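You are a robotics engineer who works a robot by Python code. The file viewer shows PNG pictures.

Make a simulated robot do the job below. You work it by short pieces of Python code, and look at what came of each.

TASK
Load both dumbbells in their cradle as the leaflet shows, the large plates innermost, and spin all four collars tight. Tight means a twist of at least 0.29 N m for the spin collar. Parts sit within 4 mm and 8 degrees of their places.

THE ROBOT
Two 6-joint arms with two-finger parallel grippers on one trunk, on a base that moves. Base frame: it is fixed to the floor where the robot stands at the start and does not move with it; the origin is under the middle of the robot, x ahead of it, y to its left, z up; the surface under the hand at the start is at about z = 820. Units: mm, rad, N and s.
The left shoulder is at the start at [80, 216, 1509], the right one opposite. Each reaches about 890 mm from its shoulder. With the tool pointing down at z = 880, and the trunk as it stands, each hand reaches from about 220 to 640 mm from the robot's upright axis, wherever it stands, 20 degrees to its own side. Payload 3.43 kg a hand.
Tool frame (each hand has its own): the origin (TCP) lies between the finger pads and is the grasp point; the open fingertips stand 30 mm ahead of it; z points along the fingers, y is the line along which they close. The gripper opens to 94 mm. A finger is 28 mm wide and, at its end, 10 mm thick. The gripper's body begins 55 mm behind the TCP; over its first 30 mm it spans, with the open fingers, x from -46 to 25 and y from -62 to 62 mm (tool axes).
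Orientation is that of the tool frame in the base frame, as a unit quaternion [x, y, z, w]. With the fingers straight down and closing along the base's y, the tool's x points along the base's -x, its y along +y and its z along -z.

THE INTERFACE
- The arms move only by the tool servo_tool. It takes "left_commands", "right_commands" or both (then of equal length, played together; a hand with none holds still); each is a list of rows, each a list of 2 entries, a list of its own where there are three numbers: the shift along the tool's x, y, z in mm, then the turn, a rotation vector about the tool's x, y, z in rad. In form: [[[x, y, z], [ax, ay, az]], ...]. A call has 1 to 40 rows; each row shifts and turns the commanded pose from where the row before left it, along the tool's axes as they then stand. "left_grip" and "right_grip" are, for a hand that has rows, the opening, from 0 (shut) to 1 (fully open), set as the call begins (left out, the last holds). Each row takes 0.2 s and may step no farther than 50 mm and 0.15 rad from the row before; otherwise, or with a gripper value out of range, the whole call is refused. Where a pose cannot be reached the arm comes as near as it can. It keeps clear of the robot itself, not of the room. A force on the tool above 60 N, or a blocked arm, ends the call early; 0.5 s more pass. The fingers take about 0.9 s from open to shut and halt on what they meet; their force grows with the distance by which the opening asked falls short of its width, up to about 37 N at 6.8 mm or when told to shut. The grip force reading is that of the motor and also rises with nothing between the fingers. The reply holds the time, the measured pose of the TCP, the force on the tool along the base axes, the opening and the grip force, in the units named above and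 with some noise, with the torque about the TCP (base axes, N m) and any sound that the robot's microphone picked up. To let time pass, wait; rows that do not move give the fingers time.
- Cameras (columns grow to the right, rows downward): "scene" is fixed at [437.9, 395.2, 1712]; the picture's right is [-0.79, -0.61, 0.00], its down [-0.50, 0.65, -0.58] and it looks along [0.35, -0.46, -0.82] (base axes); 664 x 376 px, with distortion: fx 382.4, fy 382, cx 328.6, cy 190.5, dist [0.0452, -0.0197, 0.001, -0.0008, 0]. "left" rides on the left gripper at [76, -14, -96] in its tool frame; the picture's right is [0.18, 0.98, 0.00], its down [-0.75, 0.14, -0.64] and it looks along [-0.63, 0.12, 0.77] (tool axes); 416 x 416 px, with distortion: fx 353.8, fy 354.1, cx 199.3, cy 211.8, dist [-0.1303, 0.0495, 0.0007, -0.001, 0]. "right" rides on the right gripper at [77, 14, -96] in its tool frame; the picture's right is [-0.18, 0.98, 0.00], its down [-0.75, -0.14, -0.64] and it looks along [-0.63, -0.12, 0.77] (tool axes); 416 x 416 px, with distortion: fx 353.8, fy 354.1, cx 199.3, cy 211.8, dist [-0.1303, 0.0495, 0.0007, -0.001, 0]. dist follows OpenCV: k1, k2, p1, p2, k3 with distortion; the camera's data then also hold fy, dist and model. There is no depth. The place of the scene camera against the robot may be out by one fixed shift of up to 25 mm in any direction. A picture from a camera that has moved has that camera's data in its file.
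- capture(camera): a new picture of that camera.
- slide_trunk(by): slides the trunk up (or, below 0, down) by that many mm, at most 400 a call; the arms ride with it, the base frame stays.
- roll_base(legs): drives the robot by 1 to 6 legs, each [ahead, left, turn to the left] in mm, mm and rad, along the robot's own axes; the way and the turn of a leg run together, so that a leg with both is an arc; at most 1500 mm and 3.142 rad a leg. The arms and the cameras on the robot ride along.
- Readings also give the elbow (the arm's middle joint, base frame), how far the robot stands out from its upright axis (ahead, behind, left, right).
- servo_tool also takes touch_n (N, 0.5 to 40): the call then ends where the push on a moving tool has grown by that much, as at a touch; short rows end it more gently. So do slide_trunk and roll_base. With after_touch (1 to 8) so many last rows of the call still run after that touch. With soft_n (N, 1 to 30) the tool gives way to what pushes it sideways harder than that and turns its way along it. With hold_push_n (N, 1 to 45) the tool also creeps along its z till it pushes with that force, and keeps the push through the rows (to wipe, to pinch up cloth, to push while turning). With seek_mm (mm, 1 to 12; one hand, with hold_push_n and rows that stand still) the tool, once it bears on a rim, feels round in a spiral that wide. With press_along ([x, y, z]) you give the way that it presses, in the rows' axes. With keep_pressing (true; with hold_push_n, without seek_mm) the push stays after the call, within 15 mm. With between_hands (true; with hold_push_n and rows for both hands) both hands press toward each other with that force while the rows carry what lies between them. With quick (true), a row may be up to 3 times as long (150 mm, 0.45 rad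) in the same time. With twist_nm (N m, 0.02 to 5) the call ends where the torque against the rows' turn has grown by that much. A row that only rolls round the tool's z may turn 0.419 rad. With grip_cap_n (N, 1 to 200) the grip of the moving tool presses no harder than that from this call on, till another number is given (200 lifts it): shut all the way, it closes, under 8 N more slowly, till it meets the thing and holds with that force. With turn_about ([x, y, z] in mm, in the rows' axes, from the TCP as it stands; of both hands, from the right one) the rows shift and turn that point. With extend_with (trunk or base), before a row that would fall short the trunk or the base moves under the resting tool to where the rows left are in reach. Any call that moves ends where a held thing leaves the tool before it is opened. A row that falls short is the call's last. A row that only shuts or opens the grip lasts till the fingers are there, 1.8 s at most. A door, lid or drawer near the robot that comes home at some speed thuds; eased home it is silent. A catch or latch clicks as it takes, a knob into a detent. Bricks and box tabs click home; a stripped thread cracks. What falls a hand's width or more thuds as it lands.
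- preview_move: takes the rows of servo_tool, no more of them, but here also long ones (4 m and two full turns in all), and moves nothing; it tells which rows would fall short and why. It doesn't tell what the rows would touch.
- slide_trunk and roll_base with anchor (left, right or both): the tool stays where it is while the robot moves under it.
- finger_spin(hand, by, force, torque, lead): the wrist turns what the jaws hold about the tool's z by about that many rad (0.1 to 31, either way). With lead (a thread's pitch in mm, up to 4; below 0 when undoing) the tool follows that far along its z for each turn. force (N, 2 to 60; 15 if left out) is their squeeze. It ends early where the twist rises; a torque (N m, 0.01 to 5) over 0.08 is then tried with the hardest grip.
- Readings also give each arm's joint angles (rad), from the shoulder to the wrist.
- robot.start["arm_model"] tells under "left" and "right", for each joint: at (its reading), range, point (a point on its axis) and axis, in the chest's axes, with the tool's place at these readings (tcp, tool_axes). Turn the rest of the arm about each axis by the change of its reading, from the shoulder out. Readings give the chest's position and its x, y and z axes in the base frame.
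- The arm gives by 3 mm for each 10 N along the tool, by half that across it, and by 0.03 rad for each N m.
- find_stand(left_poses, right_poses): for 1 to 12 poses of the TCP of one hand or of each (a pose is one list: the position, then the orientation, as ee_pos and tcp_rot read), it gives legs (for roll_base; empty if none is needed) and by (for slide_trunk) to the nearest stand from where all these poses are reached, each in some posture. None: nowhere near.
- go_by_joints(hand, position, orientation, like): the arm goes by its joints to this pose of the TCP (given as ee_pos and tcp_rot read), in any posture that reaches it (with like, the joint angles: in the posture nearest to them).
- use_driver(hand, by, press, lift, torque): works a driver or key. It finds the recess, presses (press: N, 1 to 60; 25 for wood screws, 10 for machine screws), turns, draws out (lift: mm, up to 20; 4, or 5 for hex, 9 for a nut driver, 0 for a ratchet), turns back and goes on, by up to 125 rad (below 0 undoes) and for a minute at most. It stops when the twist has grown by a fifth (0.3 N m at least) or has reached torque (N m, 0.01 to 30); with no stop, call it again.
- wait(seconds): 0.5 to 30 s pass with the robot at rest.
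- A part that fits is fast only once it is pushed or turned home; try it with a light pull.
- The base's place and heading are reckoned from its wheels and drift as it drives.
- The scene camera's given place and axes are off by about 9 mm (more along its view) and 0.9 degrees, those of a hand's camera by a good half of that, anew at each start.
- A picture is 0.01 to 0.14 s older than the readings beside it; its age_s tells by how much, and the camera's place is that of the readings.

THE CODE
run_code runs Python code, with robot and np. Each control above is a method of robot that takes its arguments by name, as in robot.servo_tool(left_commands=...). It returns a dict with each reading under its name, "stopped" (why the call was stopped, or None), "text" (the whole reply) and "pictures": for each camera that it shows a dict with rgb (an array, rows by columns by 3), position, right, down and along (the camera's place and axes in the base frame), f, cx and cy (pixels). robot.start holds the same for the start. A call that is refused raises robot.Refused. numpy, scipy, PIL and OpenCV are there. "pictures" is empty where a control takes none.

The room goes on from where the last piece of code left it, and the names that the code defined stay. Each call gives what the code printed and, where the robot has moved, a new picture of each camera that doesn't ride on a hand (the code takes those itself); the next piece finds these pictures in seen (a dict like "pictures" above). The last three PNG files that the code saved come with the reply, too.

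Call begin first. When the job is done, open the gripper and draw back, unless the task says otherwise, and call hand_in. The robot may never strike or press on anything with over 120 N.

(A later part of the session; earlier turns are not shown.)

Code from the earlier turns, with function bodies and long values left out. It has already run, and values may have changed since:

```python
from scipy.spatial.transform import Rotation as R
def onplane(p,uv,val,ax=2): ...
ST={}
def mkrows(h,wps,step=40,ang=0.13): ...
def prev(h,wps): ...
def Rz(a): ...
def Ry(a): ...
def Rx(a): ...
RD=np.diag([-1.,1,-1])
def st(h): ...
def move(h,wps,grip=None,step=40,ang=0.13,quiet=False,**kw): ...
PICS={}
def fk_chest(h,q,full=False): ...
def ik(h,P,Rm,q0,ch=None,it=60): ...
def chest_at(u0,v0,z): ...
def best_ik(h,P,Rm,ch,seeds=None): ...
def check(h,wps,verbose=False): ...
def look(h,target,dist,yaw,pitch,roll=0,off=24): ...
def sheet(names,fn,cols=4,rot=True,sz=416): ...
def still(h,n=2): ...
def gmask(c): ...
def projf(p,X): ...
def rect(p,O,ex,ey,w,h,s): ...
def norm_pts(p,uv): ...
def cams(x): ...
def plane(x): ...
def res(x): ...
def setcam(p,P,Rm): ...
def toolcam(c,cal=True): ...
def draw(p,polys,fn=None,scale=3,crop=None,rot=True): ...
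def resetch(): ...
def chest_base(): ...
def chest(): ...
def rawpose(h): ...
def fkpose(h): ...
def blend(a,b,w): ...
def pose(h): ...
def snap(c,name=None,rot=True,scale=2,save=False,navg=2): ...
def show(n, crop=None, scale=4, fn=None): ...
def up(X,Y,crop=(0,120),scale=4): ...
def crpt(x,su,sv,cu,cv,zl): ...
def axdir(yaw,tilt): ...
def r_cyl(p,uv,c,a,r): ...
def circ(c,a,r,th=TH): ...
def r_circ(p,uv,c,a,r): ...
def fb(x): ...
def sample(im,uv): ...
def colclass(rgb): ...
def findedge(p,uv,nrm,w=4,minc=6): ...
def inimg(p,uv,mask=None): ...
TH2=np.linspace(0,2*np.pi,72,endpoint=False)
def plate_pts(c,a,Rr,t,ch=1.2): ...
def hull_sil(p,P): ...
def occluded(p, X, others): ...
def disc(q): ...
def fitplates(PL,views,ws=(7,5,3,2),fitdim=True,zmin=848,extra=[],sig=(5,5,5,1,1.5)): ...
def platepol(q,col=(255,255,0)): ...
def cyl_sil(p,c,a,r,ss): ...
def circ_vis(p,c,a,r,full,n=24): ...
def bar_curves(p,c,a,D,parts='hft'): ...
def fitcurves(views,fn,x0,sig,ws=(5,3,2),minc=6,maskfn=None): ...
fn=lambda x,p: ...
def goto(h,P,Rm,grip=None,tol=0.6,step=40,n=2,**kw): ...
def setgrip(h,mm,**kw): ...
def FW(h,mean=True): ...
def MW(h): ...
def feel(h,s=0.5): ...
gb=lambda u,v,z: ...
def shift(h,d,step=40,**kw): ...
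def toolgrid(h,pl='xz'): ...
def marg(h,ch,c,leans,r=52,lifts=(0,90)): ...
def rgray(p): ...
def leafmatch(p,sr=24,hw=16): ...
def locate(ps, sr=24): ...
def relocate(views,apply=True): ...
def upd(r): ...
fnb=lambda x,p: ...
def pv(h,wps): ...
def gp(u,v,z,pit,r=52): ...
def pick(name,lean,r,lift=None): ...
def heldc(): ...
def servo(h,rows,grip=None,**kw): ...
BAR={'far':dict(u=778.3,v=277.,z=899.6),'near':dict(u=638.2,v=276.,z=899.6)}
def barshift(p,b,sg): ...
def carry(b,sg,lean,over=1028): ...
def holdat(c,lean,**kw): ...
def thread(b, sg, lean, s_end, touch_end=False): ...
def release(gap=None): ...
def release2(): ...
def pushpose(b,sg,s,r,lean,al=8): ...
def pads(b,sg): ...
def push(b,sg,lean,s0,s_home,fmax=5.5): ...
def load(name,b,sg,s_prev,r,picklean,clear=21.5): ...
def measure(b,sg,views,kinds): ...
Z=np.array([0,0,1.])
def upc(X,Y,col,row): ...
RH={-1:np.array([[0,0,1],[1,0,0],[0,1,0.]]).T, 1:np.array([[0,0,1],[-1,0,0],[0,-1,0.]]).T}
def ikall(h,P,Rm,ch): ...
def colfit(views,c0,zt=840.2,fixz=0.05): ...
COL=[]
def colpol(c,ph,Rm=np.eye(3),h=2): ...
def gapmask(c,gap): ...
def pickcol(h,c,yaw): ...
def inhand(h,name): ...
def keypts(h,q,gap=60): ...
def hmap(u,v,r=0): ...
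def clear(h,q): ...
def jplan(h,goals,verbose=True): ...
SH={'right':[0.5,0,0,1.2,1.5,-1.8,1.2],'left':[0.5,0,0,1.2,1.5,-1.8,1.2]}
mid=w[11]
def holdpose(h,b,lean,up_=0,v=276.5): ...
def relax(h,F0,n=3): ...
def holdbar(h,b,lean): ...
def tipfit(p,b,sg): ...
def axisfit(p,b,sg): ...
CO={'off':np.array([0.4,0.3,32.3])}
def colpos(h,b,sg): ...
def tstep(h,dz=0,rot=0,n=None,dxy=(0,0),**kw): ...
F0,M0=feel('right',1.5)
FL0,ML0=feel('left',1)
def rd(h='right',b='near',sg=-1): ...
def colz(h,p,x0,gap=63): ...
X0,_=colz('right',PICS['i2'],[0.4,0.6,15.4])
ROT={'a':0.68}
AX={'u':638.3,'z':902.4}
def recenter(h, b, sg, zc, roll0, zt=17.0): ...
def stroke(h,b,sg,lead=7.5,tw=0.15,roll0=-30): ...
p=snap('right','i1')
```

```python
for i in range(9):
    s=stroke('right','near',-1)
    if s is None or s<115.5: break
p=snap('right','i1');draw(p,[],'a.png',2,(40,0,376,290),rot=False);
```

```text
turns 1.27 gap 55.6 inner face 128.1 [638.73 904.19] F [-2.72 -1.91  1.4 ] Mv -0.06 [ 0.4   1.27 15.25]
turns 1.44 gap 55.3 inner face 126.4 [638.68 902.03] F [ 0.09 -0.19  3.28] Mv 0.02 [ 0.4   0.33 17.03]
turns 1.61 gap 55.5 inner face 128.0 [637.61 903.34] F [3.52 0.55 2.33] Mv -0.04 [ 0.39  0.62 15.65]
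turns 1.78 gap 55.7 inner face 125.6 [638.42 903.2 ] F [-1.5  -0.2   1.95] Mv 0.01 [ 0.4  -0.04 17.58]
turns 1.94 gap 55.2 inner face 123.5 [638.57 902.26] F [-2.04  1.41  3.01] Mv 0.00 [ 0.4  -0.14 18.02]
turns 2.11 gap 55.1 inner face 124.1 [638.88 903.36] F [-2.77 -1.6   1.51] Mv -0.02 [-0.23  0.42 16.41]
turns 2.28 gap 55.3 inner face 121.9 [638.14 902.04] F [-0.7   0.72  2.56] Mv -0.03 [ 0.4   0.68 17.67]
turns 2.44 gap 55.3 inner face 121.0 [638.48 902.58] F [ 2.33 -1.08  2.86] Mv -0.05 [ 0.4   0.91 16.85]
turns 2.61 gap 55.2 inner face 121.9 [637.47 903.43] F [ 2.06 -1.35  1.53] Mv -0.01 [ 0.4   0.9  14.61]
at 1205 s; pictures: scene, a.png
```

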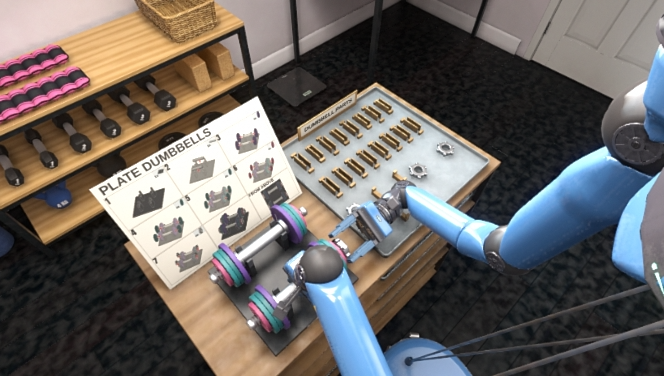

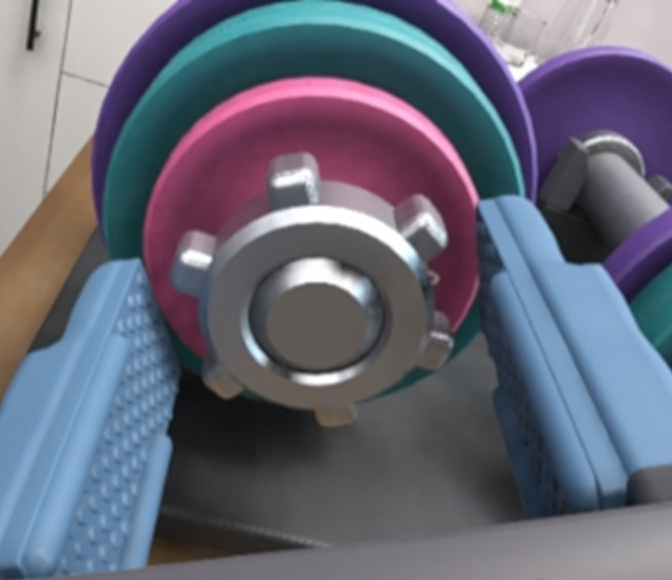

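```python
def colphase(h,p,x):
    tc=toolcam(h);th=np.radians(np.arange(-75,76.));zs=0
    im=p['rgb'].astype(np.float32)
    for r in(24.5,25.5,26.5):
        uv=projf(tc,np.c_[x[0]+r*np.cos(th),x[1]+r*np.sin(th),np.full(len(th),x[2]+3)]);c=sample(im,uv);g=-(c[:,0]-c[:,1])/(c.sum(1)+30)
        zs+=((g-g.mean())*np.exp(6j*th)*np.hanning(len(th))**0.3).sum()
    return np.degrees(np.angle(zs))/6
print(colphase('right',PICS['i2'],[0.4,0.5,15.1]),colphase('right',PICS['i1'],[0.4,0.5,16.5]))
def place(h,b,sg,s_in,roll,force=False):
    P1=np.array([AX['u'],BAR[b]['v']+sg*(s_in+33.3),AX['z']]);R1=RH[sg]@Rz(roll);P,Rm=pose(h)
    if force or np.linalg.norm(P-P1)>1.1 or np.degrees(np.linalg.norm(R.from_matrix(Rm.T@R1).as_rotvec()))>0.8: move(h,[(P1,R1)],quiet=True,ang=0.149)
def stroke(h,b,sg,tw=0.13,roll0=-30,s0=135.6):
    place(h,b,sg,s0-6*ROT['a']/2/np.pi,roll0)
    setgrip(h,0);g=ST[h+'_finger_gap'];q0=ST[h+'_joint angles'][6];ang=np.pi/3
    near=s0-6*ROT['a']/2/np.pi<116.5
    r=tstep(h,1,ang,n=16 if near else 6,twist_nm=tw);F,M=feel(h);F=F-F0;M=M-M0;da=ST[h+'_joint angles'][6]-q0;ROT['a']+=abs(da)
    print('turns %.2f'%(ROT['a']/2/np.pi),'s %.1f'%(s0-6*ROT['a']/2/np.pi),'gap',g,colpos(h,b,sg),'F',F,'Mv %.2f'%M[1],'da %.2f'%da)
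    if r['stopped']: return True
    setgrip(h,63);tstep(h,0,-ang,n=4);return False
for i in range(9):
    if stroke('right','near',-1): break
p=snap('right','i1');draw(p,[],'a.png',2,(40,0,376,290),rot=False);rd()
```

```text
3.030019697357177 5.99774264075083
turns 2.78 s 118.9 gap 53.0 [119.62 638.33 902.28] F [-0.76 -0.07  1.49] Mv 0.01 da 1.04
turns 2.94 s 117.9 gap 52.9 [119.42 638.39 902.31] F [-2.18 -2.5   1.8 ] Mv -0.04 da 1.05
turns 3.11 s 116.9 gap 53.2 [118.02 637.93 902.11] F [-2.31 -2.33  1.72] Mv -0.07 da 1.05
turns 3.28 s 115.9 gap 52.8 [116.8  638.74 902.85] F [-2.31  1.73  1.47] Mv -0.06 da 1.04
turns 3.44 s 114.9 gap 53.4 [116.18 638.44 903.17] F [ 1.09 -1.46  6.53] Mv -0.05 da 1.05
turns 3.61 s 113.9 gap 53.3 [114.65 637.54 902.41] F [ 1.74 -1.49  2.52] Mv -0.05 da 1.05
turns 3.78 s 112.9 gap 53.0 [113.6  638.13 902.49] F [-3.15 -1.82  1.43] Mv 0.00 da 1.05
turns 3.94 s 111.9 gap 53.4 [112.3  637.97 902.2 ] F [-2.76 -2.26  1.29] Mv -0.05 da 1.04
STOPPED: stopped in row 11 (right hand): the torque grew by the amount asked; the commanded po
turns 4.04 s 111.3 gap 53.1 [111.53 638.67 902.98] F [-0.62 -0.35  2.23] Mv 0.18 da 0.63
[111.5  638.46 902.64] F [-0.49 -0.07  2.93] M [-0.35  0.13  0.11] other M [ 0.29 -0.27 -0.01] q7 1.302 gap 53.1
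at 1263 s; pictures: scene, a.png
```

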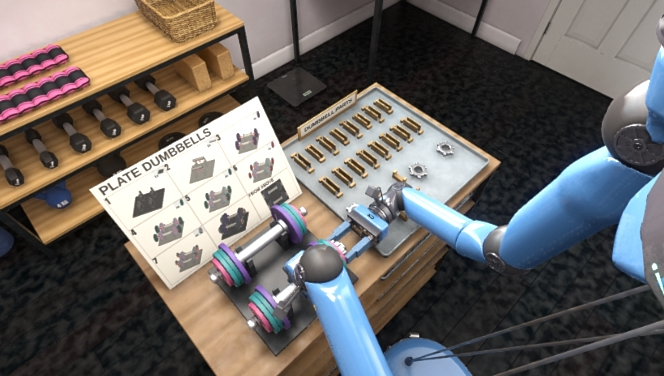

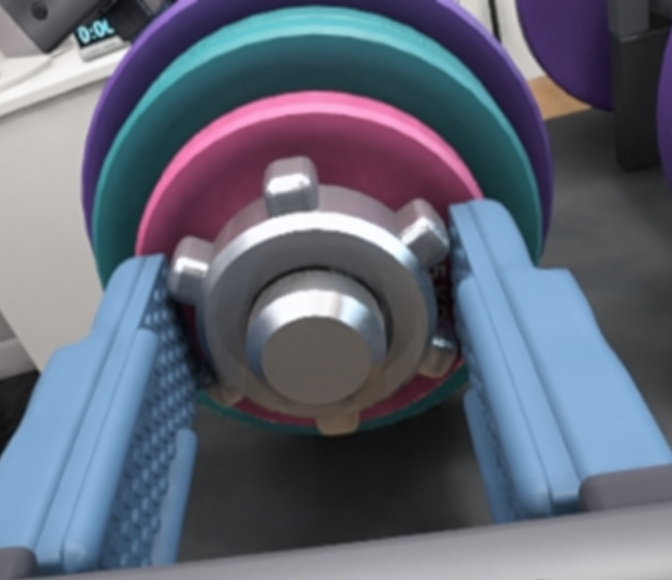

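```python
st('right');setgrip('right',63);rd();print(feel('left'))
tstep('right',-1,-1.047,n=4) if False else None
p=snap('right','i1');draw(p,[],'a.png',3,(40,0,376,290),rot=False)
def mm(n=3):
    A=[]
    for i in range(n):
        upd(robot.wait(seconds=0.5));A.append(np.r_[FW('right'),MW('right'),FW('left'),MW('left')])
    return np.mean(A,0)
Z0=mm(4);print(Z0)
setgrip('right',0);print(mm()-Z0,ST['right_finger_gap'])
for i in range(3):
    tstep('right',0,0.015,n=1);print(ST['right_joint angles'][6],mm()-Z0)
```

```text
right pos [638.3 132.9 902.3] z [-0.01  1.   -0.  ] y [ 0.99  0.01 -0.11] F [1.0, 0.9, 2.2] M [-0.32, 0.19, 0.08] gap 53.1 gf 36.8 q [0.379, -0.002, 0.0, 1.201, 1.518, -1.702, 1.302] t 1263.5
[111.52 638.47 902.57] F [ 0.33 -0.34  1.68] M [-0.02 -0.03  0.  ] other M [ 0.   -0.06 -0.07] q7 1.302 gap 63.0
(array([-0.41,  0.04,  0.87]), array([0.05, 0.05, 0.06]))
[ 0.15  0.1   0.09 -0.01 -0.    0.01 -0.33 -0.02  0.87 -0.    0.06  0.05]
[-0.14  0.07  1.06  0.35 -0.08  0.36 -0.14 -0.06  0.04  0.33  0.04  0.18] 53.2
1.307 [-0.21 -0.01  1.16  0.35 -0.17  0.36  0.11 -0.1  -0.08  0.4   0.08  0.19]
1.318 [-0.29 -0.1   0.83 -0.3  -0.16 -0.18  0.23 -0.1   0.14 -0.32  0.05 -0.23]
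1.335 [-0.25 -0.    0.85  0.07 -0.23  0.15  0.19  0.03  0.06 -0.14  0.09 -0.2 ]
at 1276 s; pictures: scene, a.png
```

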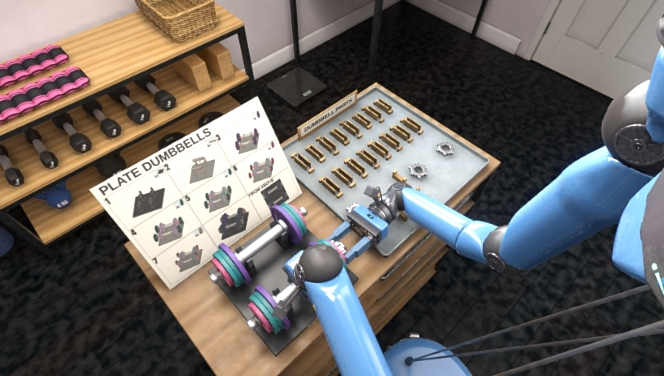

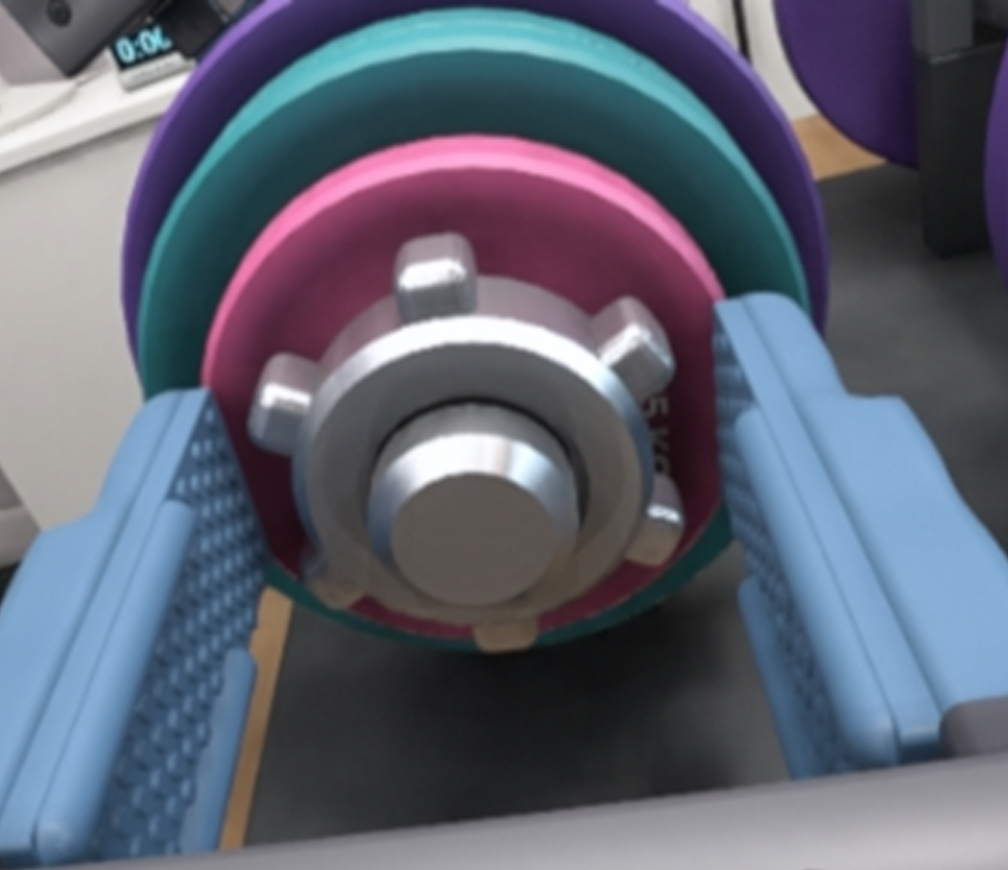

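```python
for i in range(14):
    r=tstep('right',0.02,0.02,n=1);m=mm()-Z0;print(ST['right_joint angles'][6],m,ST['right_finger_gap'])
    if m[4]<-0.45 or r['stopped']: break
```

```text
1.354 [-0.17  0.03  0.73 -0.02 -0.35 -0.16  0.42 -0.31  0.14 -0.28  0.16 -0.2 ] 53.2
1.375 [-0.38 -0.14  0.77  0.15 -0.42  0.12  0.93  0.04  0.22  0.1   0.23  0.05] 53.2
1.393 [-0.58 -0.13  0.86  0.05 -0.48 -0.04  1.38  0.14  0.43  0.01  0.27  0.  ] 53.2
at 1282 s; pictures: scene
```

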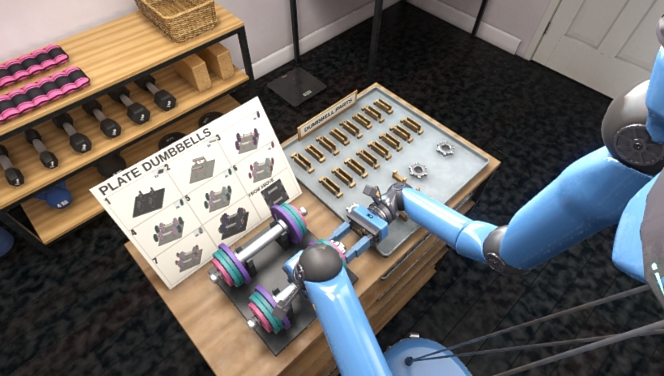

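```python
setgrip('right',63);print(mm()-Z0);pa=snap('right','i1')
setgrip('right',0);print(mm()-Z0,ST['right_finger_gap'])
for i in range(8):
    r=tstep('right',0.0,0.012,n=1);m=mm()-Z0;print(ST['right_joint angles'][6],m,ST['right_finger_gap'])
    if m[4]<-0.45 or r['stopped']: break
setgrip('right',63);print(mm()-Z0);pb=snap('right','i2');sheet(['i1','i2'],'a.png',2,rot=False,sz=800)
```

```text
[ 0.01 -0.21 -0.13 -0.01 -0.01  0.01 -0.57  0.05 -0.34  0.01 -0.15 -0.01]
[-0.48  0.28  0.95 -0.05 -0.07 -0.07 -0.29  0.32 -0.24  0.08 -0.02  0.04] 53.3
1.408 [ 0.01 -0.09  0.85 -0.12 -0.29 -0.09  0.38 -0.24 -0.04  0.02  0.14  0.02] 53.3
1.417 [-0.39 -0.03  0.47  0.06 -0.4  -0.06  0.78 -0.22  0.06 -0.35  0.21 -0.18] 53.3
1.429 [-0.34  0.01  0.47  0.17 -0.46  0.09  1.31  0.11  0.41  0.09  0.27  0.02] 53.3
[-0.15 -0.02  0.    0.02  0.02 -0.02 -0.54  0.02 -0.53  0.07 -0.14  0.02]
at 1295 s; pictures: scene, a.png
```

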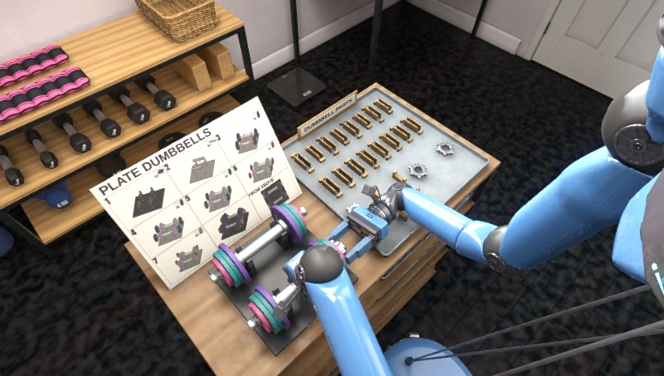

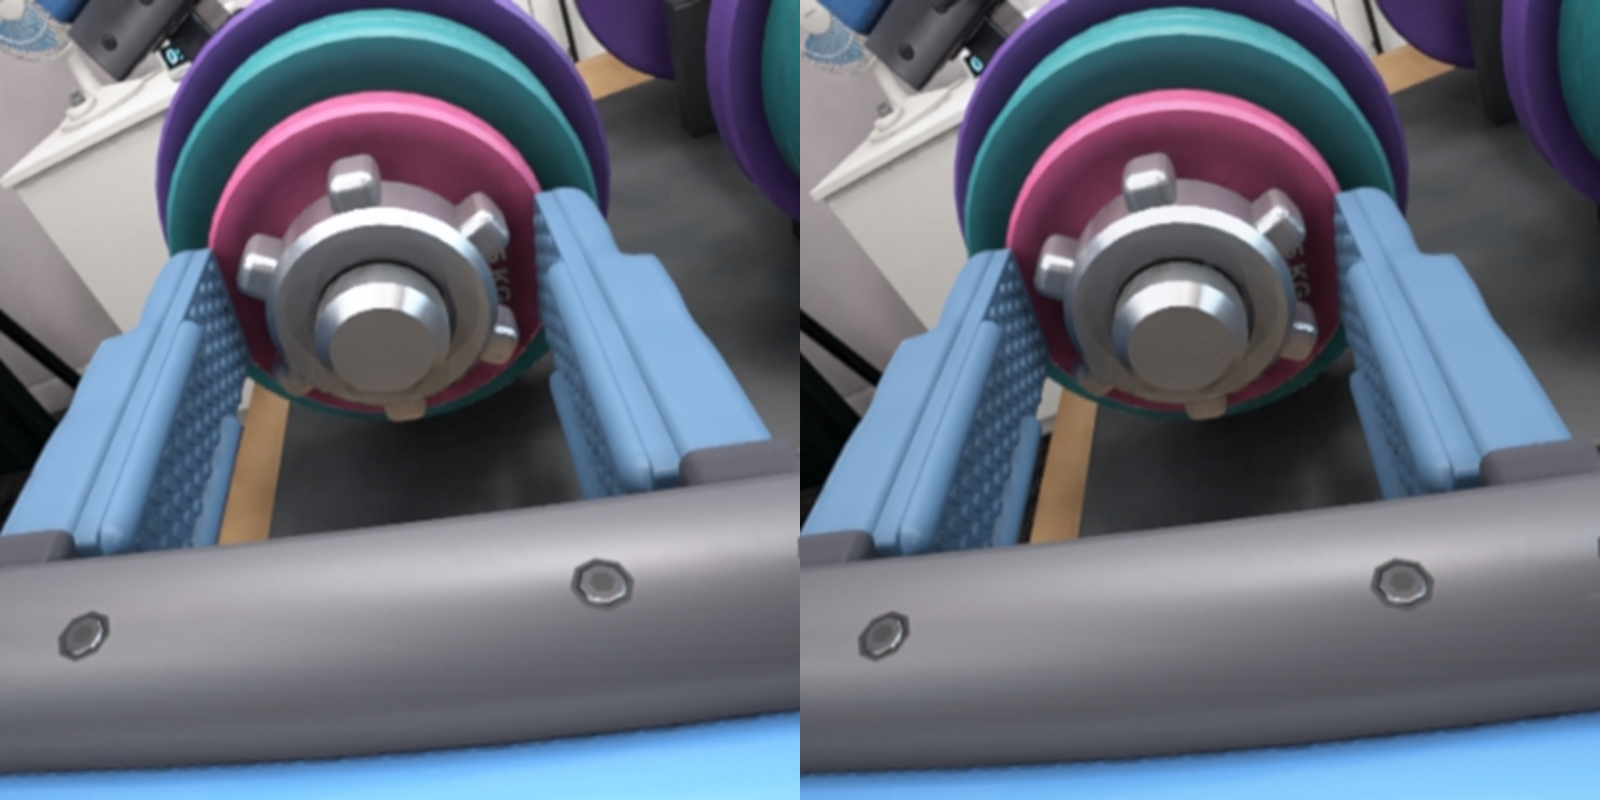

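```python
def unhold(h,b,lean):
    setgrip(h,46);move(h,[holdpose(h,b,lean,100)],step=20,quiet=True)
tstep('right',-25,n=3);move('right',[((638,100,905),RH[-1]),((638,70,928),RH[-1])],quiet=True)
unhold('left','near',20);move('left',[((690,420,1050),Rz(-45)@Ry(-33)@RD)],quiet=True)
VQ=[0.8,0,0,1.9,0.1,-1.7,-0.4]
w,cl=jplan('right',[(mid[0]+[10,0,60],mid[1],None),((650,-170,970),Ry(-28)@RD,None),((672,-345,905),Rz(0)@RD,None)],False);t=pv('right',w);print(cl,t)
assert cl>12 and t.startswith('every')
move('right',w,grip=68/94);upd(robot.wait(seconds=0.5));p=snap('right','c6');p['mask']=gapmask('right',68)
x,ph,info=colfit([p,PICS['c3'],PICS['c4']],COL[2][0]);print(x,ph,info)
draw(p,colpol(x[:3],ph),'a.png',3,(0,0,416,296))
for dz in(-50,-80,-110):
    c,C=chest();ch=(c+[0,0,dz],C)
    print(dz,[ik('right',P,RH[-1],SH['right'],ch) for P in((778,70,928),(778,100,902),(778,135,902))],[ik('left',*holdpose('left','far',25,k),ST['left_joint angles'],ch)[1:] for k in(0,95)])
```

```text
18.131863642205303 every row is in reach
right at [ 671.96 -344.68  903.4 ] err [-0.04  0.32 -1.6 ] deg [ 0.25 -0.15 -0.03] F [-0.3, -0.3, 0.6] gap 68.1
[ 687.   -355.45  841.17   20.56   13.91] 0.2397029782983534 (401, 0.3)
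-50 [(array([ 0.47,  0.38,  0.  ,  0.95,  1.51, -1.79,  1.32]), np.float64(0.03067456738707796), np.float64(0.21422467521809452)), (array([ 0.41,  0.4 ,  0.  ,  0.83,  1.51, -1.73,  1.22]), np.float64(0.06369236854251502), np.float64(0.2806765251326466)), (array([ 0.33,  0.38,  0.  ,  0.86,  1.54, -1.66,  1.23]), np.float64(0.0767149641801836), np.float64(0.35150491131339523))] [(np.float64(0.0004890194862923577), np.float64(0.5601916167730034)), (np.float64(0.09338992589071023), np.float64(0.26104628202812186))]
-80 [(array([ 0.47,  0.34,  0.  ,  1.1 ,  1.54, -1.8 ,  1.44]), np.float64(0.02248017411746852), np.float64(0.20917962891740238)), (array([ 0.41,  0.35,  0.  ,  1.01,  1.53, -1.73,  1.35]), np.float64(0.028099039073758256), np.float64(0.2746428359840718)), (array([ 0.33,  0.33,  0.  ,  1.03,  1.55, -1.66,  1.36]), np.float64(0.04342991715792133), np.float64(0.3484355477813914))] [(np.float64(0.00029123791725575596), np.float64(0.47461259883104434)), (np.float64(0.09369851260868749), np.float64(0.17757074458059385))]
-110 [(array([ 0.47,  0.32,  0.  ,  1.23,  1.57, -1.8 ,  1.55]), np.float64(0.030548226297854045), np.float64(0.20730828533396584)), (array([ 0.41,  0.32,  0.  ,  1.15,  1.55, -1.74,  1.46]), np.float64(0.026380692216103778), np.float64(0.2716335744394325)), (array([ 0.33,  0.3 ,  0.  ,  1.17,  1.56, -1.66,  1.47]), np.float64(0.04995203234034661), np.float64(0.3469076780195597))] [(np.float64(0.00020282264089537295), np.float64(0.3912218948504864)), (np.float64(0.00012413738975633018), np.float64(0.09584614959104987))]
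at 1310 s; pictures: scene, a.png
```

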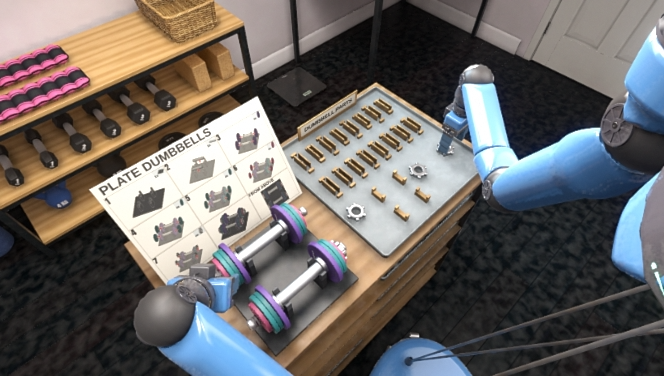

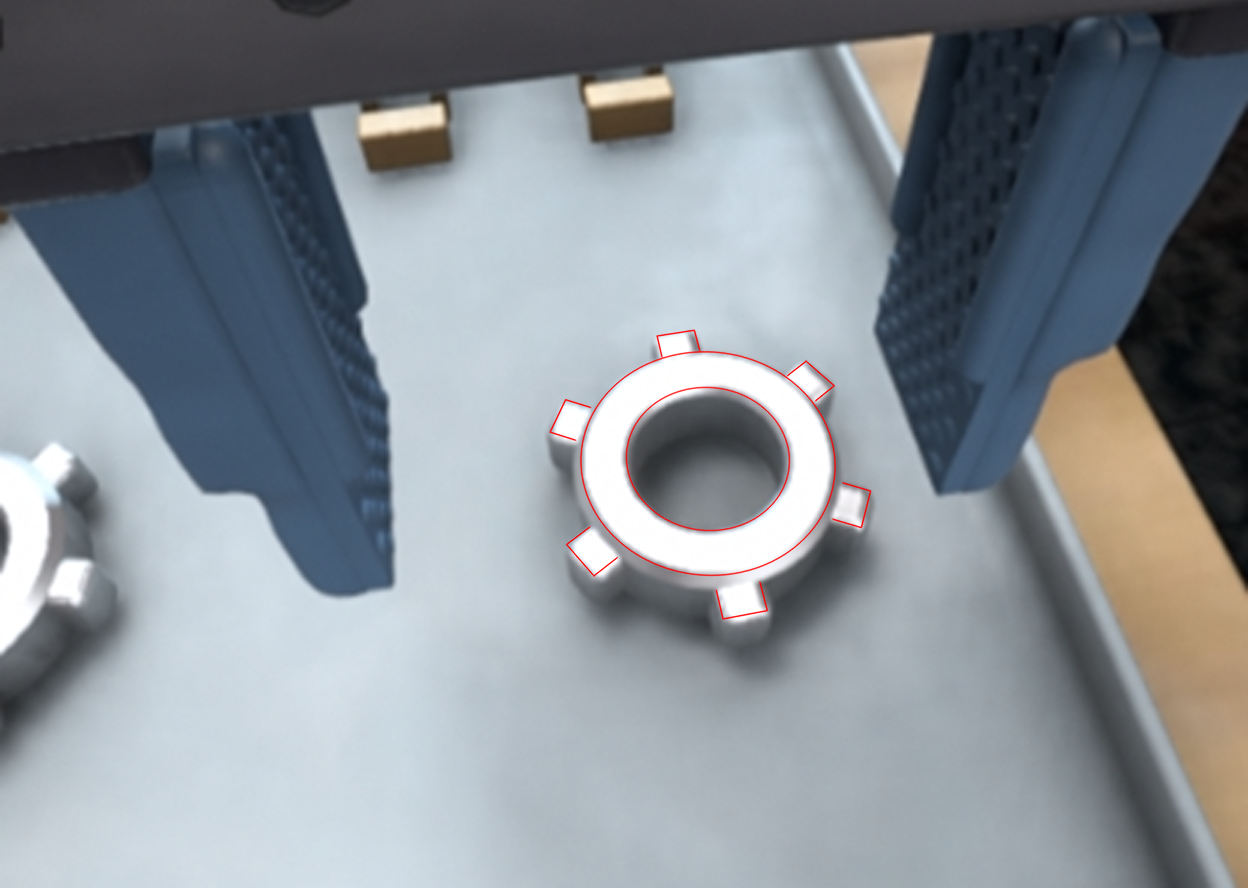

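```python
rim=onplane(p,up(1085,720,(0,120),3),825)[0];print(rim);assert rim[1]<-402
pickcol('right',x,0.2);ih=inhand('right','ih')
w,cl=jplan('right',[((650,-170,970),Ry(-28)@RD,None),(mid[0]+[10,0,60],mid[1],None),((660,50,945),RH[-1],SH['right'])],False);t=pv('right',w);print(cl,t)
assert cl>15 and t.startswith('every')
move('right',w)
move('left',[((700,420,1075),Rz(-45)@Ry(-35)@RD)],quiet=True)
r=upd(robot.slide_trunk(by=-55,anchor='both'));print(r['stopped']);resetch();upd(dict(ST));st('left');st('right');print(chest()[0])
```

```text
[ 636.85 -407.06  825.  ]
down (array([-0.35, -0.27, -0.05]), array([0.02, 0.01, 0.01])) [ 687.36 -355.15  858.09]
down (array([-0.08, -0.19, -0.1 ]), array([ 0.01,  0.  , -0.01])) [ 686.49 -355.2   856.18]
grip 53.3 [-0.71 -0.24  0.89] [ 0.02 -0.02  0.02] [ 686.88 -355.54  856.2 ] collar top in tool [-0.03  0.09 16.  ]
(array([-0.05, -0.06, -1.53]), array([-0.03, -0.01, -0.03])) 53.3
in hand [ 1.08  0.5  13.57] (117, 0.47)
21.648414631126798 every row is in reach
right at [661.01  50.17 945.61] err [1.01 0.17 0.61] deg [-0.19  0.08 -0.09] F [0.5, -0.5, -1.0] gap 53.3
  (chest moved [ -0.    -0.98 -51.93] )
None
left pos [ 700.17  419.91 1074.12] z [ 0.4  -0.41 -0.82] y [ 0.71  0.71 -0.  ] F [-0.2, -0.4, -0.5] M [0.02, 0.0, 0.01] gap 45.9 gf 0.0 q [0.033, 0.377, 0.0, 2.004, 0.578, -1.988, -0.717] t 1330.0
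right pos [660.95  49.42 945.65] z [ 0.    1.   -0.01] y [ 1. -0. -0.] F [-0.4, 0.4, -1.3] M [0.02, 0.01, -0.03] gap 53.3 gf 37.1 q [0.602, 0.021, 0.0, 1.497, 1.546, -1.927, 1.511] t 1330.0
[ 194.88  160.08 1362.64]
at 1330 s; pictures: scene, ih.png
```

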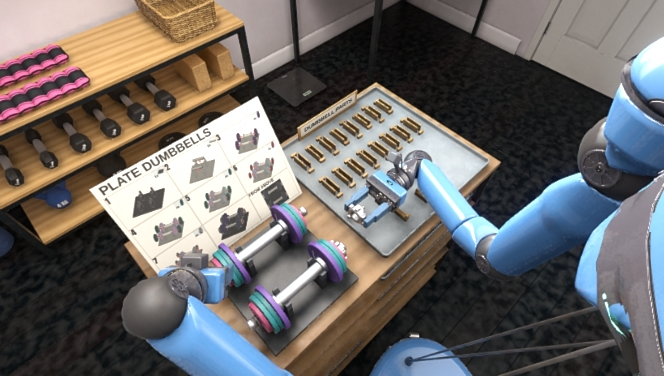

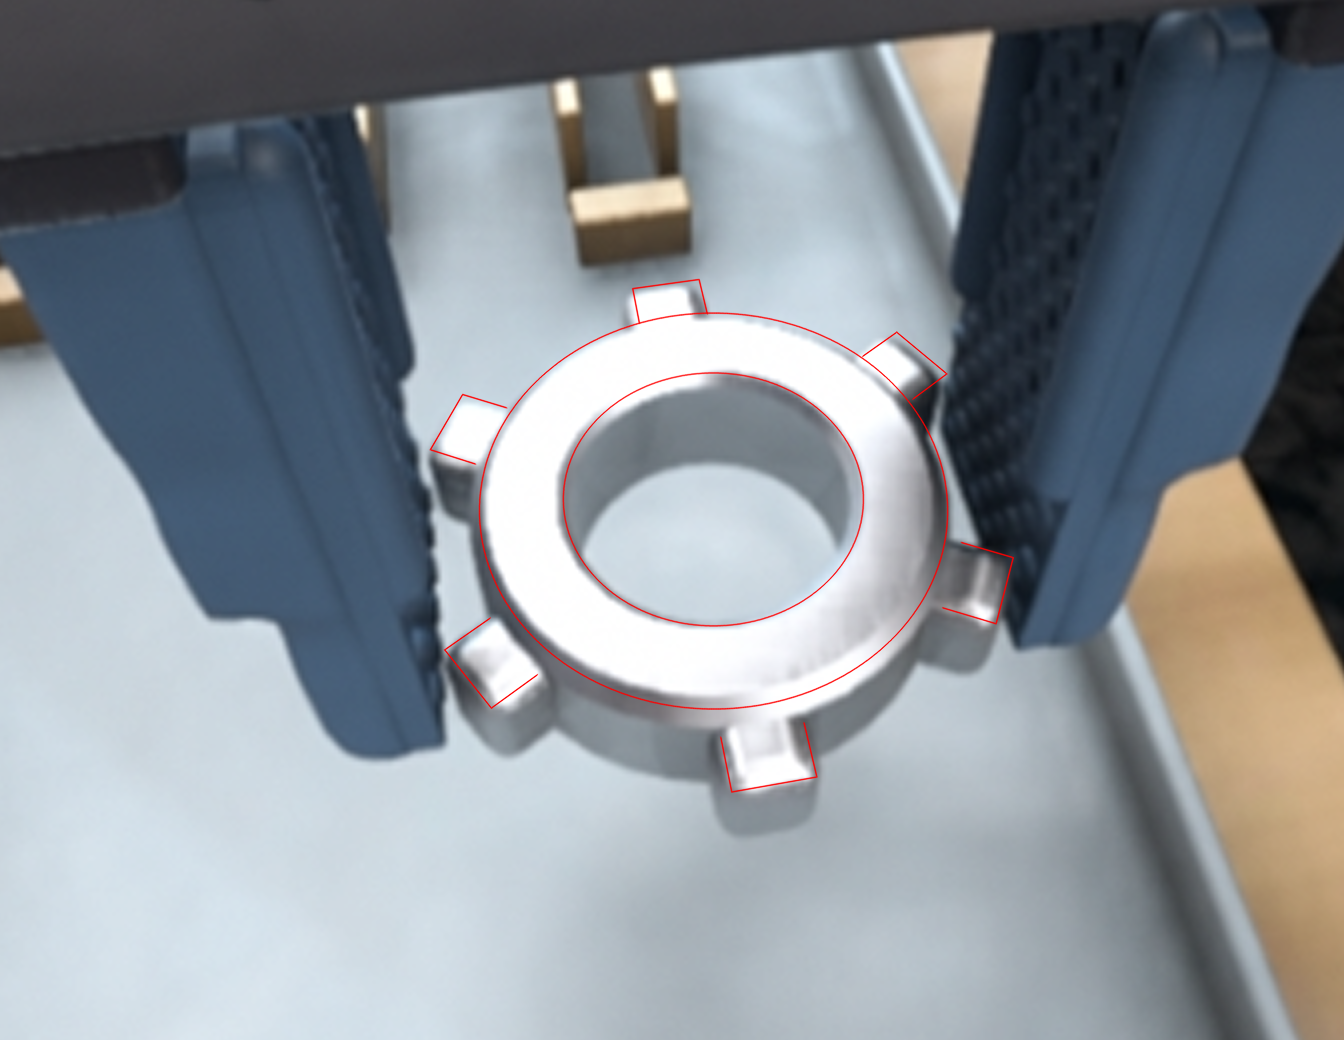

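```python
w=[((730,350,1040),Rz(-70)@Ry(-15)@RD),holdpose('left','far',25,95),holdpose('left','far',25,0)]
w[0]=(np.array([730,340,1035.]),Ry(-27)@Rz(-75)@RD)
print(check('left',w),pv('left',w));assert check('left',w)>0.005
move('left',w[:1],quiet=True);holdbar('left','far',25)
w=[((778,75,930),RH[-1]),((778,95,915),RH[-1])];print(check('right',w),pv('right',w))
move('right',w,quiet=True);goto('right',(778,96,902.4),RH[-1],step=5,touch_n=3);print(feel('right'))
p=snap('right','ih');p['mask']=gapmask('right',53.3);print(axisfit(p,'far',-1));CO['off']=np.array([0.2,0.4,31.6]);print(colpos('right','far',-1));draw(p,[],'a.png',2,(0,0,416,290),rot=False);
```

```text
0.047436037258385744 every row is in reach
hold gap 28.2 (array([-0.84, -0.01,  0.92]), array([ 0.03,  0.01, -0.03]))
relaxed [-0.36  0.88  0.97] [ 0.05 -0.02  0.02]
0.13663286975616162 every row is in reach
(array([ 0.7 ,  0.09, -1.64]), array([-0.05,  0.01,  0.04]))
(array([777.99, 902.22]), (76, 0.59))
[150.44 778.52 902.72]
at 1345 s; pictures: scene, a.png
```

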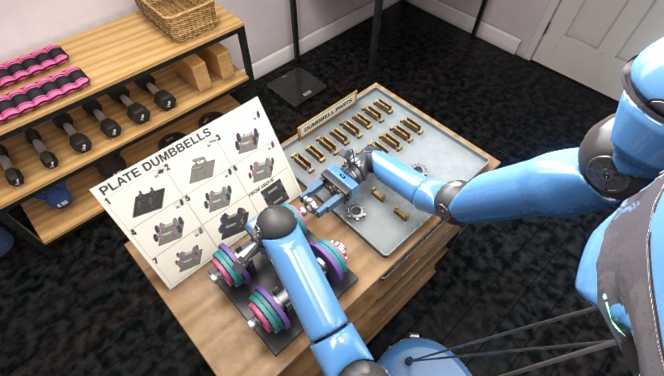

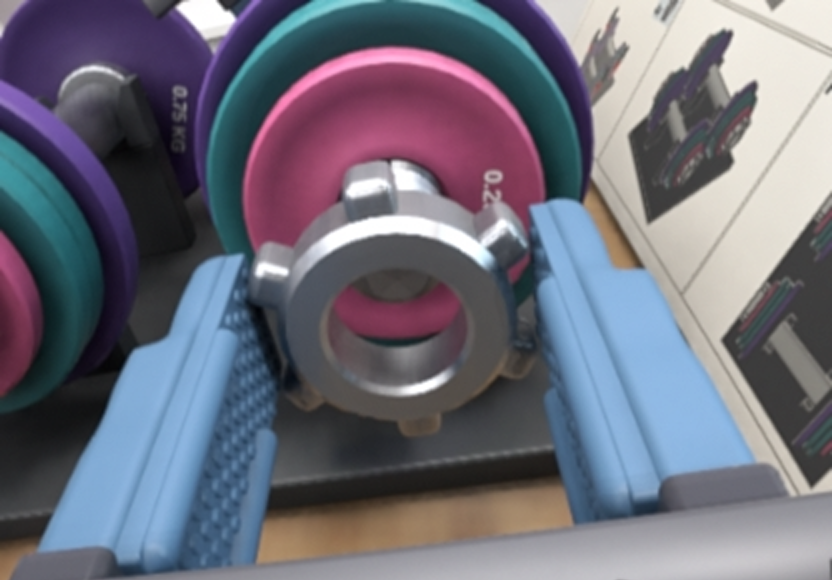

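```python
def colgoto(h,b,sg,s,roll,**kw):
    Rm=RH[sg]@Rz(roll);return goto(h,np.array([AX['u'],BAR[b]['v']+sg*s,AX['z']])-Rm@CO['off'],Rm,**kw)
def start_collar(h,b,sg,roll0,ang=np.pi/3):
    global F0,M0,FL0,ML0
    o='left' if h=='right' else 'right'
    r=colgoto(h,b,sg,142,roll0,step=4,touch_n=4,tol=0.45);assert not r['stopped']
    F0,M0=feel(h,1.5);ML0=MW(o);rd(h,b,sg)
    for i in range(9):
        r=tstep(h,1.5,n=1);F,M=rd(h,b,sg)
        if F[1]*sg>2.2: break
    s0=colpos(h,b,sg)[0]
    r=tstep(h,ang/2/np.pi*6,ang,n=10,twist_nm=0.15);rd(h,b,sg);ROT['a']=ang
    tstep(h,-2.2);F,M=rd(h,b,sg);tstep(h,1.4);rd(h,b,sg)
    return s0,-F[1]*sg
AX.update(u=777.7,z=902.3)
s0,pull=start_collar('right','far',-1,-39);print(s0,pull);p=snap('right','ih');draw(p,[],'a.png',2,(0,0,416,290),rot=False);
```

```text
[141.51 777.45 902.11] F [ 0.01 -0.26 -0.04] M [ 0.02 -0.04  0.01] other M [-0.08  0.02  0.01] q7 0.555 gap 53.3
[139.38 777.06 903.4 ] F [-0.16  0.07 -0.43] M [ 0.02 -0.03  0.02] other M [-0.04  0.01  0.01] q7 0.559 gap 53.3
[138.37 777.47 902.85] F [ 0.33 -0.01  3.23] M [ 0.11 -0.01 -0.01] other M [-0.03  0.    0.01] q7 0.555 gap 53.3
[137.18 777.08 903.31] F [ 0.73 -0.58  4.08] M [ 0.1  -0.04 -0.09] other M [-0.03  0.01 -0.03] q7 0.559 gap 53.3
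[136.79 777.08 903.54] F [ 1.79 -3.83  5.81] M [ 0.06  0.01 -0.02] other M [-0.08 -0.03 -0.05] q7 0.559 gap 53.3
[135.79 777.92 902.81] F [ 0.03 -3.97  5.29] M [ 0.12 -0.1  -0.26] other M [-0.04  0.04 -0.05] q7 1.606 gap 53.3
[135.92 778.08 903.38] F [2.77 0.45 2.67] M [ 0.12 -0.08 -0.27] other M [-0.04  0.05 -0.02] q7 1.609 gap 53.3
[136.04 778.29 903.62] F [ 1.69 -0.9   3.14] M [ 0.11 -0.05 -0.24] other M [-0.    0.08 -0.01] q7 1.609 gap 53.3
136.78695332022298 0.45112263546569276
at 1358 s; pictures: scene, a.png
```

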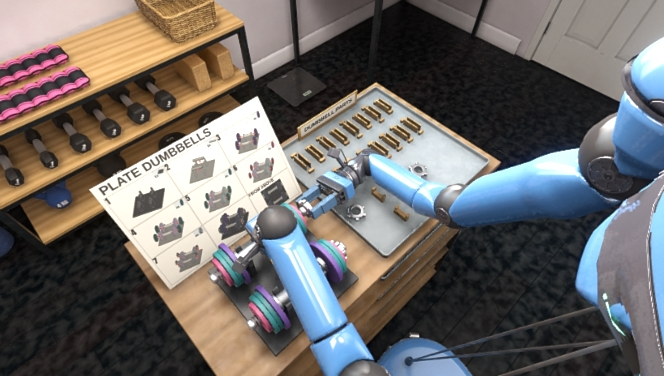

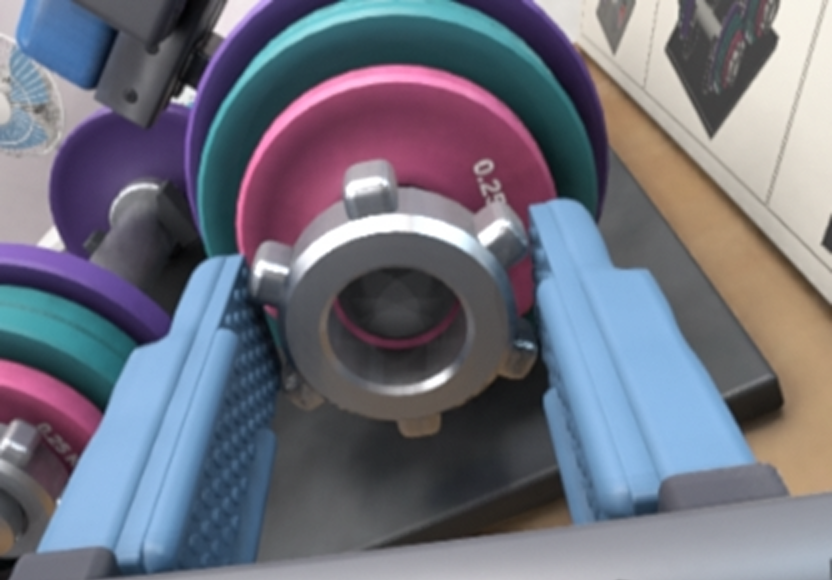

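```python
shift('right',[0.3,0,0.5]);rd('right','far',-1)
tstep('right',-2.2);rd('right','far',-1);tstep('right',1.8);rd('right','far',-1)
```

```text
[136.04 778.29 903.62] F [ 1.82 -1.56  3.3 ] M [ 0.14 -0.05 -0.21] other M [-0.07 -0.   -0.05] q7 1.609 gap 53.3
[135.97 778.54 903.48] F [0.4  3.12 4.14] M [ 0.12 -0.05 -0.28] other M [-0.06  0.05 -0.05] q7 1.607 gap 53.3
[135.92 778.42 903.2 ] F [-0.62  0.5   3.49] M [ 0.08 -0.06 -0.2 ] other M [-0.07  0.02  0.  ] q7 1.607 gap 53.3
at 1361 s; pictures: scene
```

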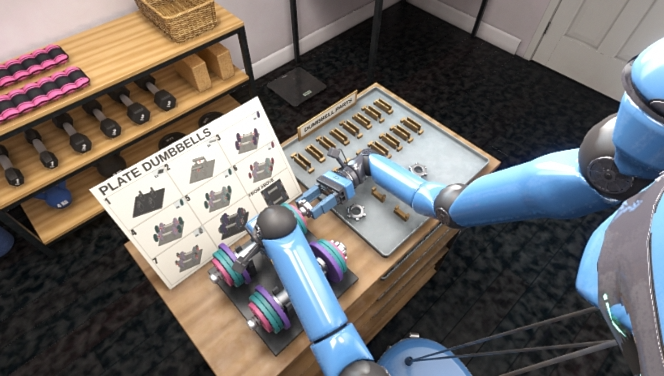

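```python
AX.update(u=778.2,z=903.3)
setgrip('right',63);tstep('right',0,-np.pi/3,n=4);p=snap('right','i1');print(colz('right',p,[0.4,0.5,15.5]))
for i in range(13):
    if stroke('right','far',-1,roll0=-39,s0=136.2): break
p=snap('right','i2');sheet(['i1','i2'],'a.png',2,rot=False,sz=700)
```

```text
(array([ 0.4 ,  1.05, 14.84]), (132, 0.46))
turns 0.33 s 134.2 gap 53.4 [135.95 778.59 903.78] F [-0.95  0.53 -2.3 ] Mv -0.04 da 1.04
turns 0.50 s 133.2 gap 53.2 [133.93 778.72 903.98] F [4.4  0.65 1.52] Mv -0.06 da 1.05
turns 0.67 s 132.2 gap 53.2 [133.9  778.72 903.7 ] F [1.64 2.18 1.48] Mv -0.02 da 1.04
turns 0.83 s 131.2 gap 53.4 [133.21 778.18 903.32] F [-0.95  0.32 -0.3 ] Mv -0.00 da 1.05
turns 1.00 s 130.2 gap 53.3 [131.59 778.04 902.5 ] F [-2.59 -1.39  1.44] Mv -0.04 da 1.05
turns 1.17 s 129.2 gap 53.2 [130.15 779.41 903.6 ] F [-0.79 -0.12  1.29] Mv 0.03 da 1.04
turns 1.33 s 128.2 gap 53.3 [128.38 778.62 903.76] F [-0.82 -0.14 -0.98] Mv -0.04 da 1.05
turns 1.50 s 127.2 gap 53.1 [129.4  779.62 903.18] F [-2.51 -1.28  0.36] Mv -0.06 da 1.05
turns 1.67 s 126.2 gap 53.1 [127.42 778.77 902.93] F [1.31 1.3  3.21] Mv -0.05 da 1.05
turns 1.83 s 125.2 gap 53.0 [126.7  779.19 903.21] F [-1.4   0.19  1.36] Mv -0.03 da 1.05
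turns 2.00 s 124.2 gap 53.0 [125.94 778.83 903.1 ] F [ 4.71 -0.25  2.87] Mv -0.09 da 1.05
turns 2.17 s 123.2 gap 53.1 [125.06 778.71 903.53] F [-1.34  0.17 -1.94] Mv -0.04 da 1.05
turns 2.34 s 122.2 gap 53.5 [124.25 778.91 903.6 ] F [ 0.26  0.64 -1.85] Mv 0.04 da 1.05
at 1447 s; pictures: scene, a.png
```

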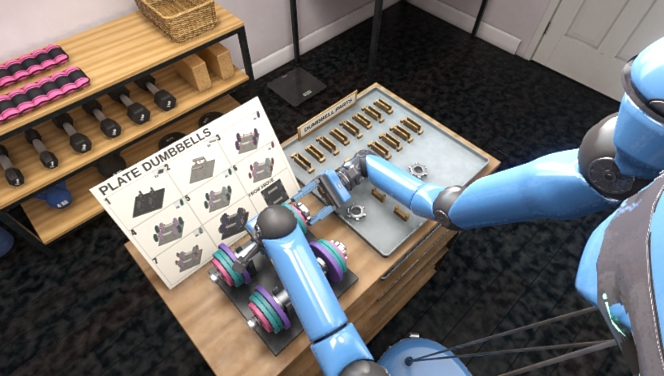

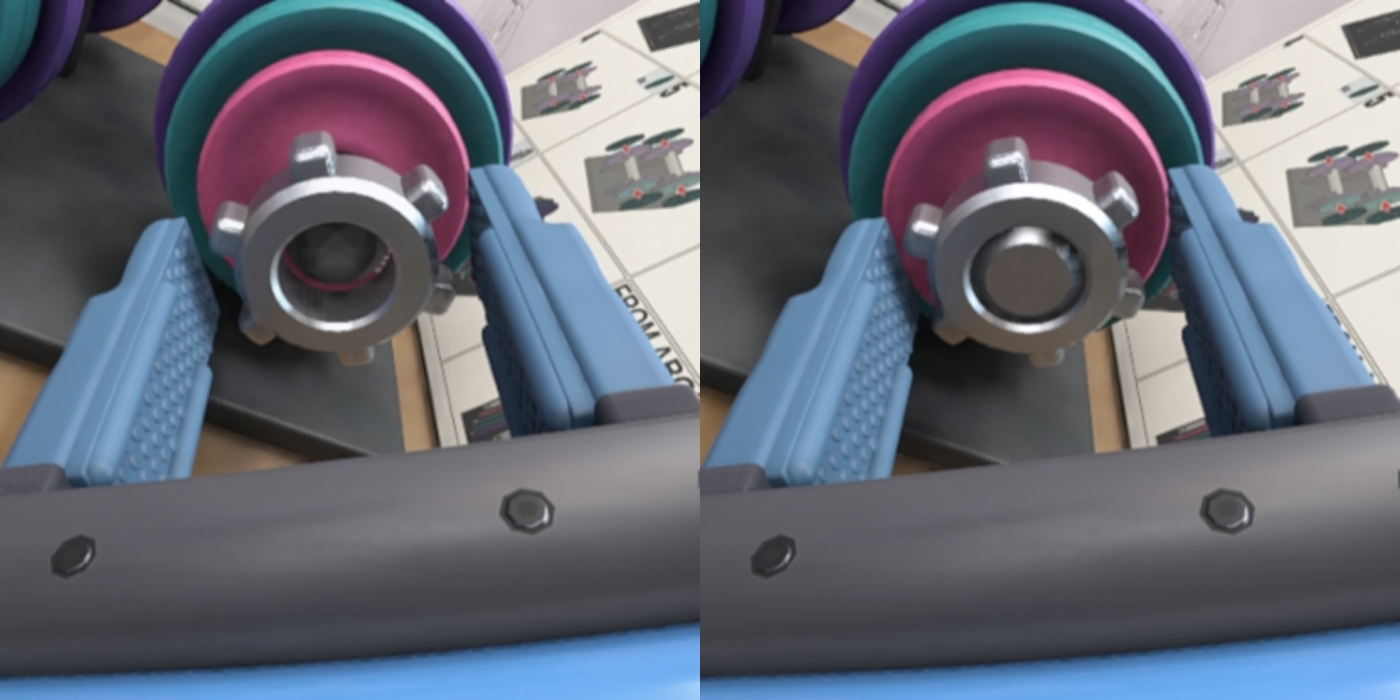

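```python
def tighten(h,b,sg,target=0.46):
    o=0 if h=='right' else 6;o2=6-o
    setgrip(h,63);Z0=mm(4);setgrip(h,0)
    for rep in range(2):
        for i in range(16):
            m=mm()-Z0;T=m[o+4]*sg;print('q7',ST[h+'_joint angles'][6],'twist %.2f'%T,'other %.2f'%(-m[o2+4]*sg),'F',m[o:o+3],'gap',ST[h+'_finger_gap'])
            if T>target: break
            da=0.02 if (rep==0 and T<0.38) else 0.012
            r=tstep(h,da,da,n=1)
            if r['stopped']: return
        setgrip(h,63)
        if rep==0: print('regrip');setgrip(h,0)
hit=False
for i in range(13):
    if stroke('right','far',-1,roll0=-39,s0=136.2): hit=True;break
if hit: tighten('right','far',-1)
p=snap('right','i2');draw(p,[],'a.png',2,(0,0,416,290),rot=False);
```

```text
turns 2.50 s 121.2 gap 53.4 [122.82 778.81 903.71] F [3.47 0.61 3.71] Mv -0.07 da 1.05
turns 2.67 s 120.2 gap 53.3 [120.79 778.83 903.55] F [ 2.36 -1.24  2.96] Mv -0.03 da 1.06
turns 2.84 s 119.2 gap 53.2 [120.47 778.85 903.2 ] F [ 3.62 -0.56  3.11] Mv -0.05 da 1.05
turns 3.01 s 118.2 gap 53.2 [119.34 778.95 903.55] F [3.58 0.41 3.4 ] Mv -0.09 da 1.05
turns 3.17 s 117.2 gap 53.2 [117.72 778.46 902.74] F [-1.46  0.07  1.97] Mv -0.01 da 1.05
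turns 3.34 s 116.2 gap 53.1 [116.01 778.66 903.07] F [1.76 0.71 5.36] Mv -0.05 da 1.05
turns 3.51 s 115.1 gap 53.4 [116.86 778.81 904.23] F [ 3.3  -2.62  2.43] Mv -0.08 da 1.05
turns 3.68 s 114.1 gap 53.0 [116.24 778.93 903.23] F [-2.61  0.69 -0.48] Mv -0.04 da 1.05
turns 3.84 s 113.1 gap 53.3 [113.75 778.8  904.11] F [ 1.62 -1.62  3.26] Mv 0.03 da 1.04
turns 4.01 s 112.1 gap 53.7 [113.73 778.5  903.73] F [ 2.42 -1.54  3.14] Mv -0.08 da 1.06
STOPPED: stopped in row 3 (right hand): the torque grew by the amount asked; the commanded pos
turns 4.03 s 112.0 gap 53.0 [113.21 777.75 903.74] F [ 0.5  -0.33  3.13] Mv 0.16 da 0.10
q7 0.67 twist -0.01 other -0.01 F [ 0.04 -0.11  1.17] gap 53.4
q7 0.679 twist 0.14 other 0.04 F [ 0.15 -0.07  1.27] gap 53.4
q7 0.698 twist 0.17 other 0.06 F [-0.18 -0.2   1.06] gap 53.4
q7 0.714 twist 0.24 other 0.13 F [ 0.04 -0.23  0.9 ] gap 53.4
q7 0.738 twist 0.38 other 0.29 F [-0.18 -0.09  0.79] gap 53.4
q7 0.742 twist 0.34 other 0.22 F [-0.34 -0.1   0.97] gap 53.4
q7 0.77 twist 0.43 other 0.34 F [-0.3   0.07  0.02] gap 53.4
q7 0.777 twist 0.47 other 0.34 F [-0.92  0.09  0.22] gap 53.4
regrip
q7 0.787 twist 0.04 other -0.05 F [-0.21  0.07  1.13] gap 53.3
q7 0.792 twist 0.20 other 0.10 F [-0.06 -0.09  1.02] gap 53.3
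q7 0.803 twist 0.49 other 0.31 F [-0.06 -0.08  0.84] gap 53.3
at 1544 s; pictures: scene, a.png
```

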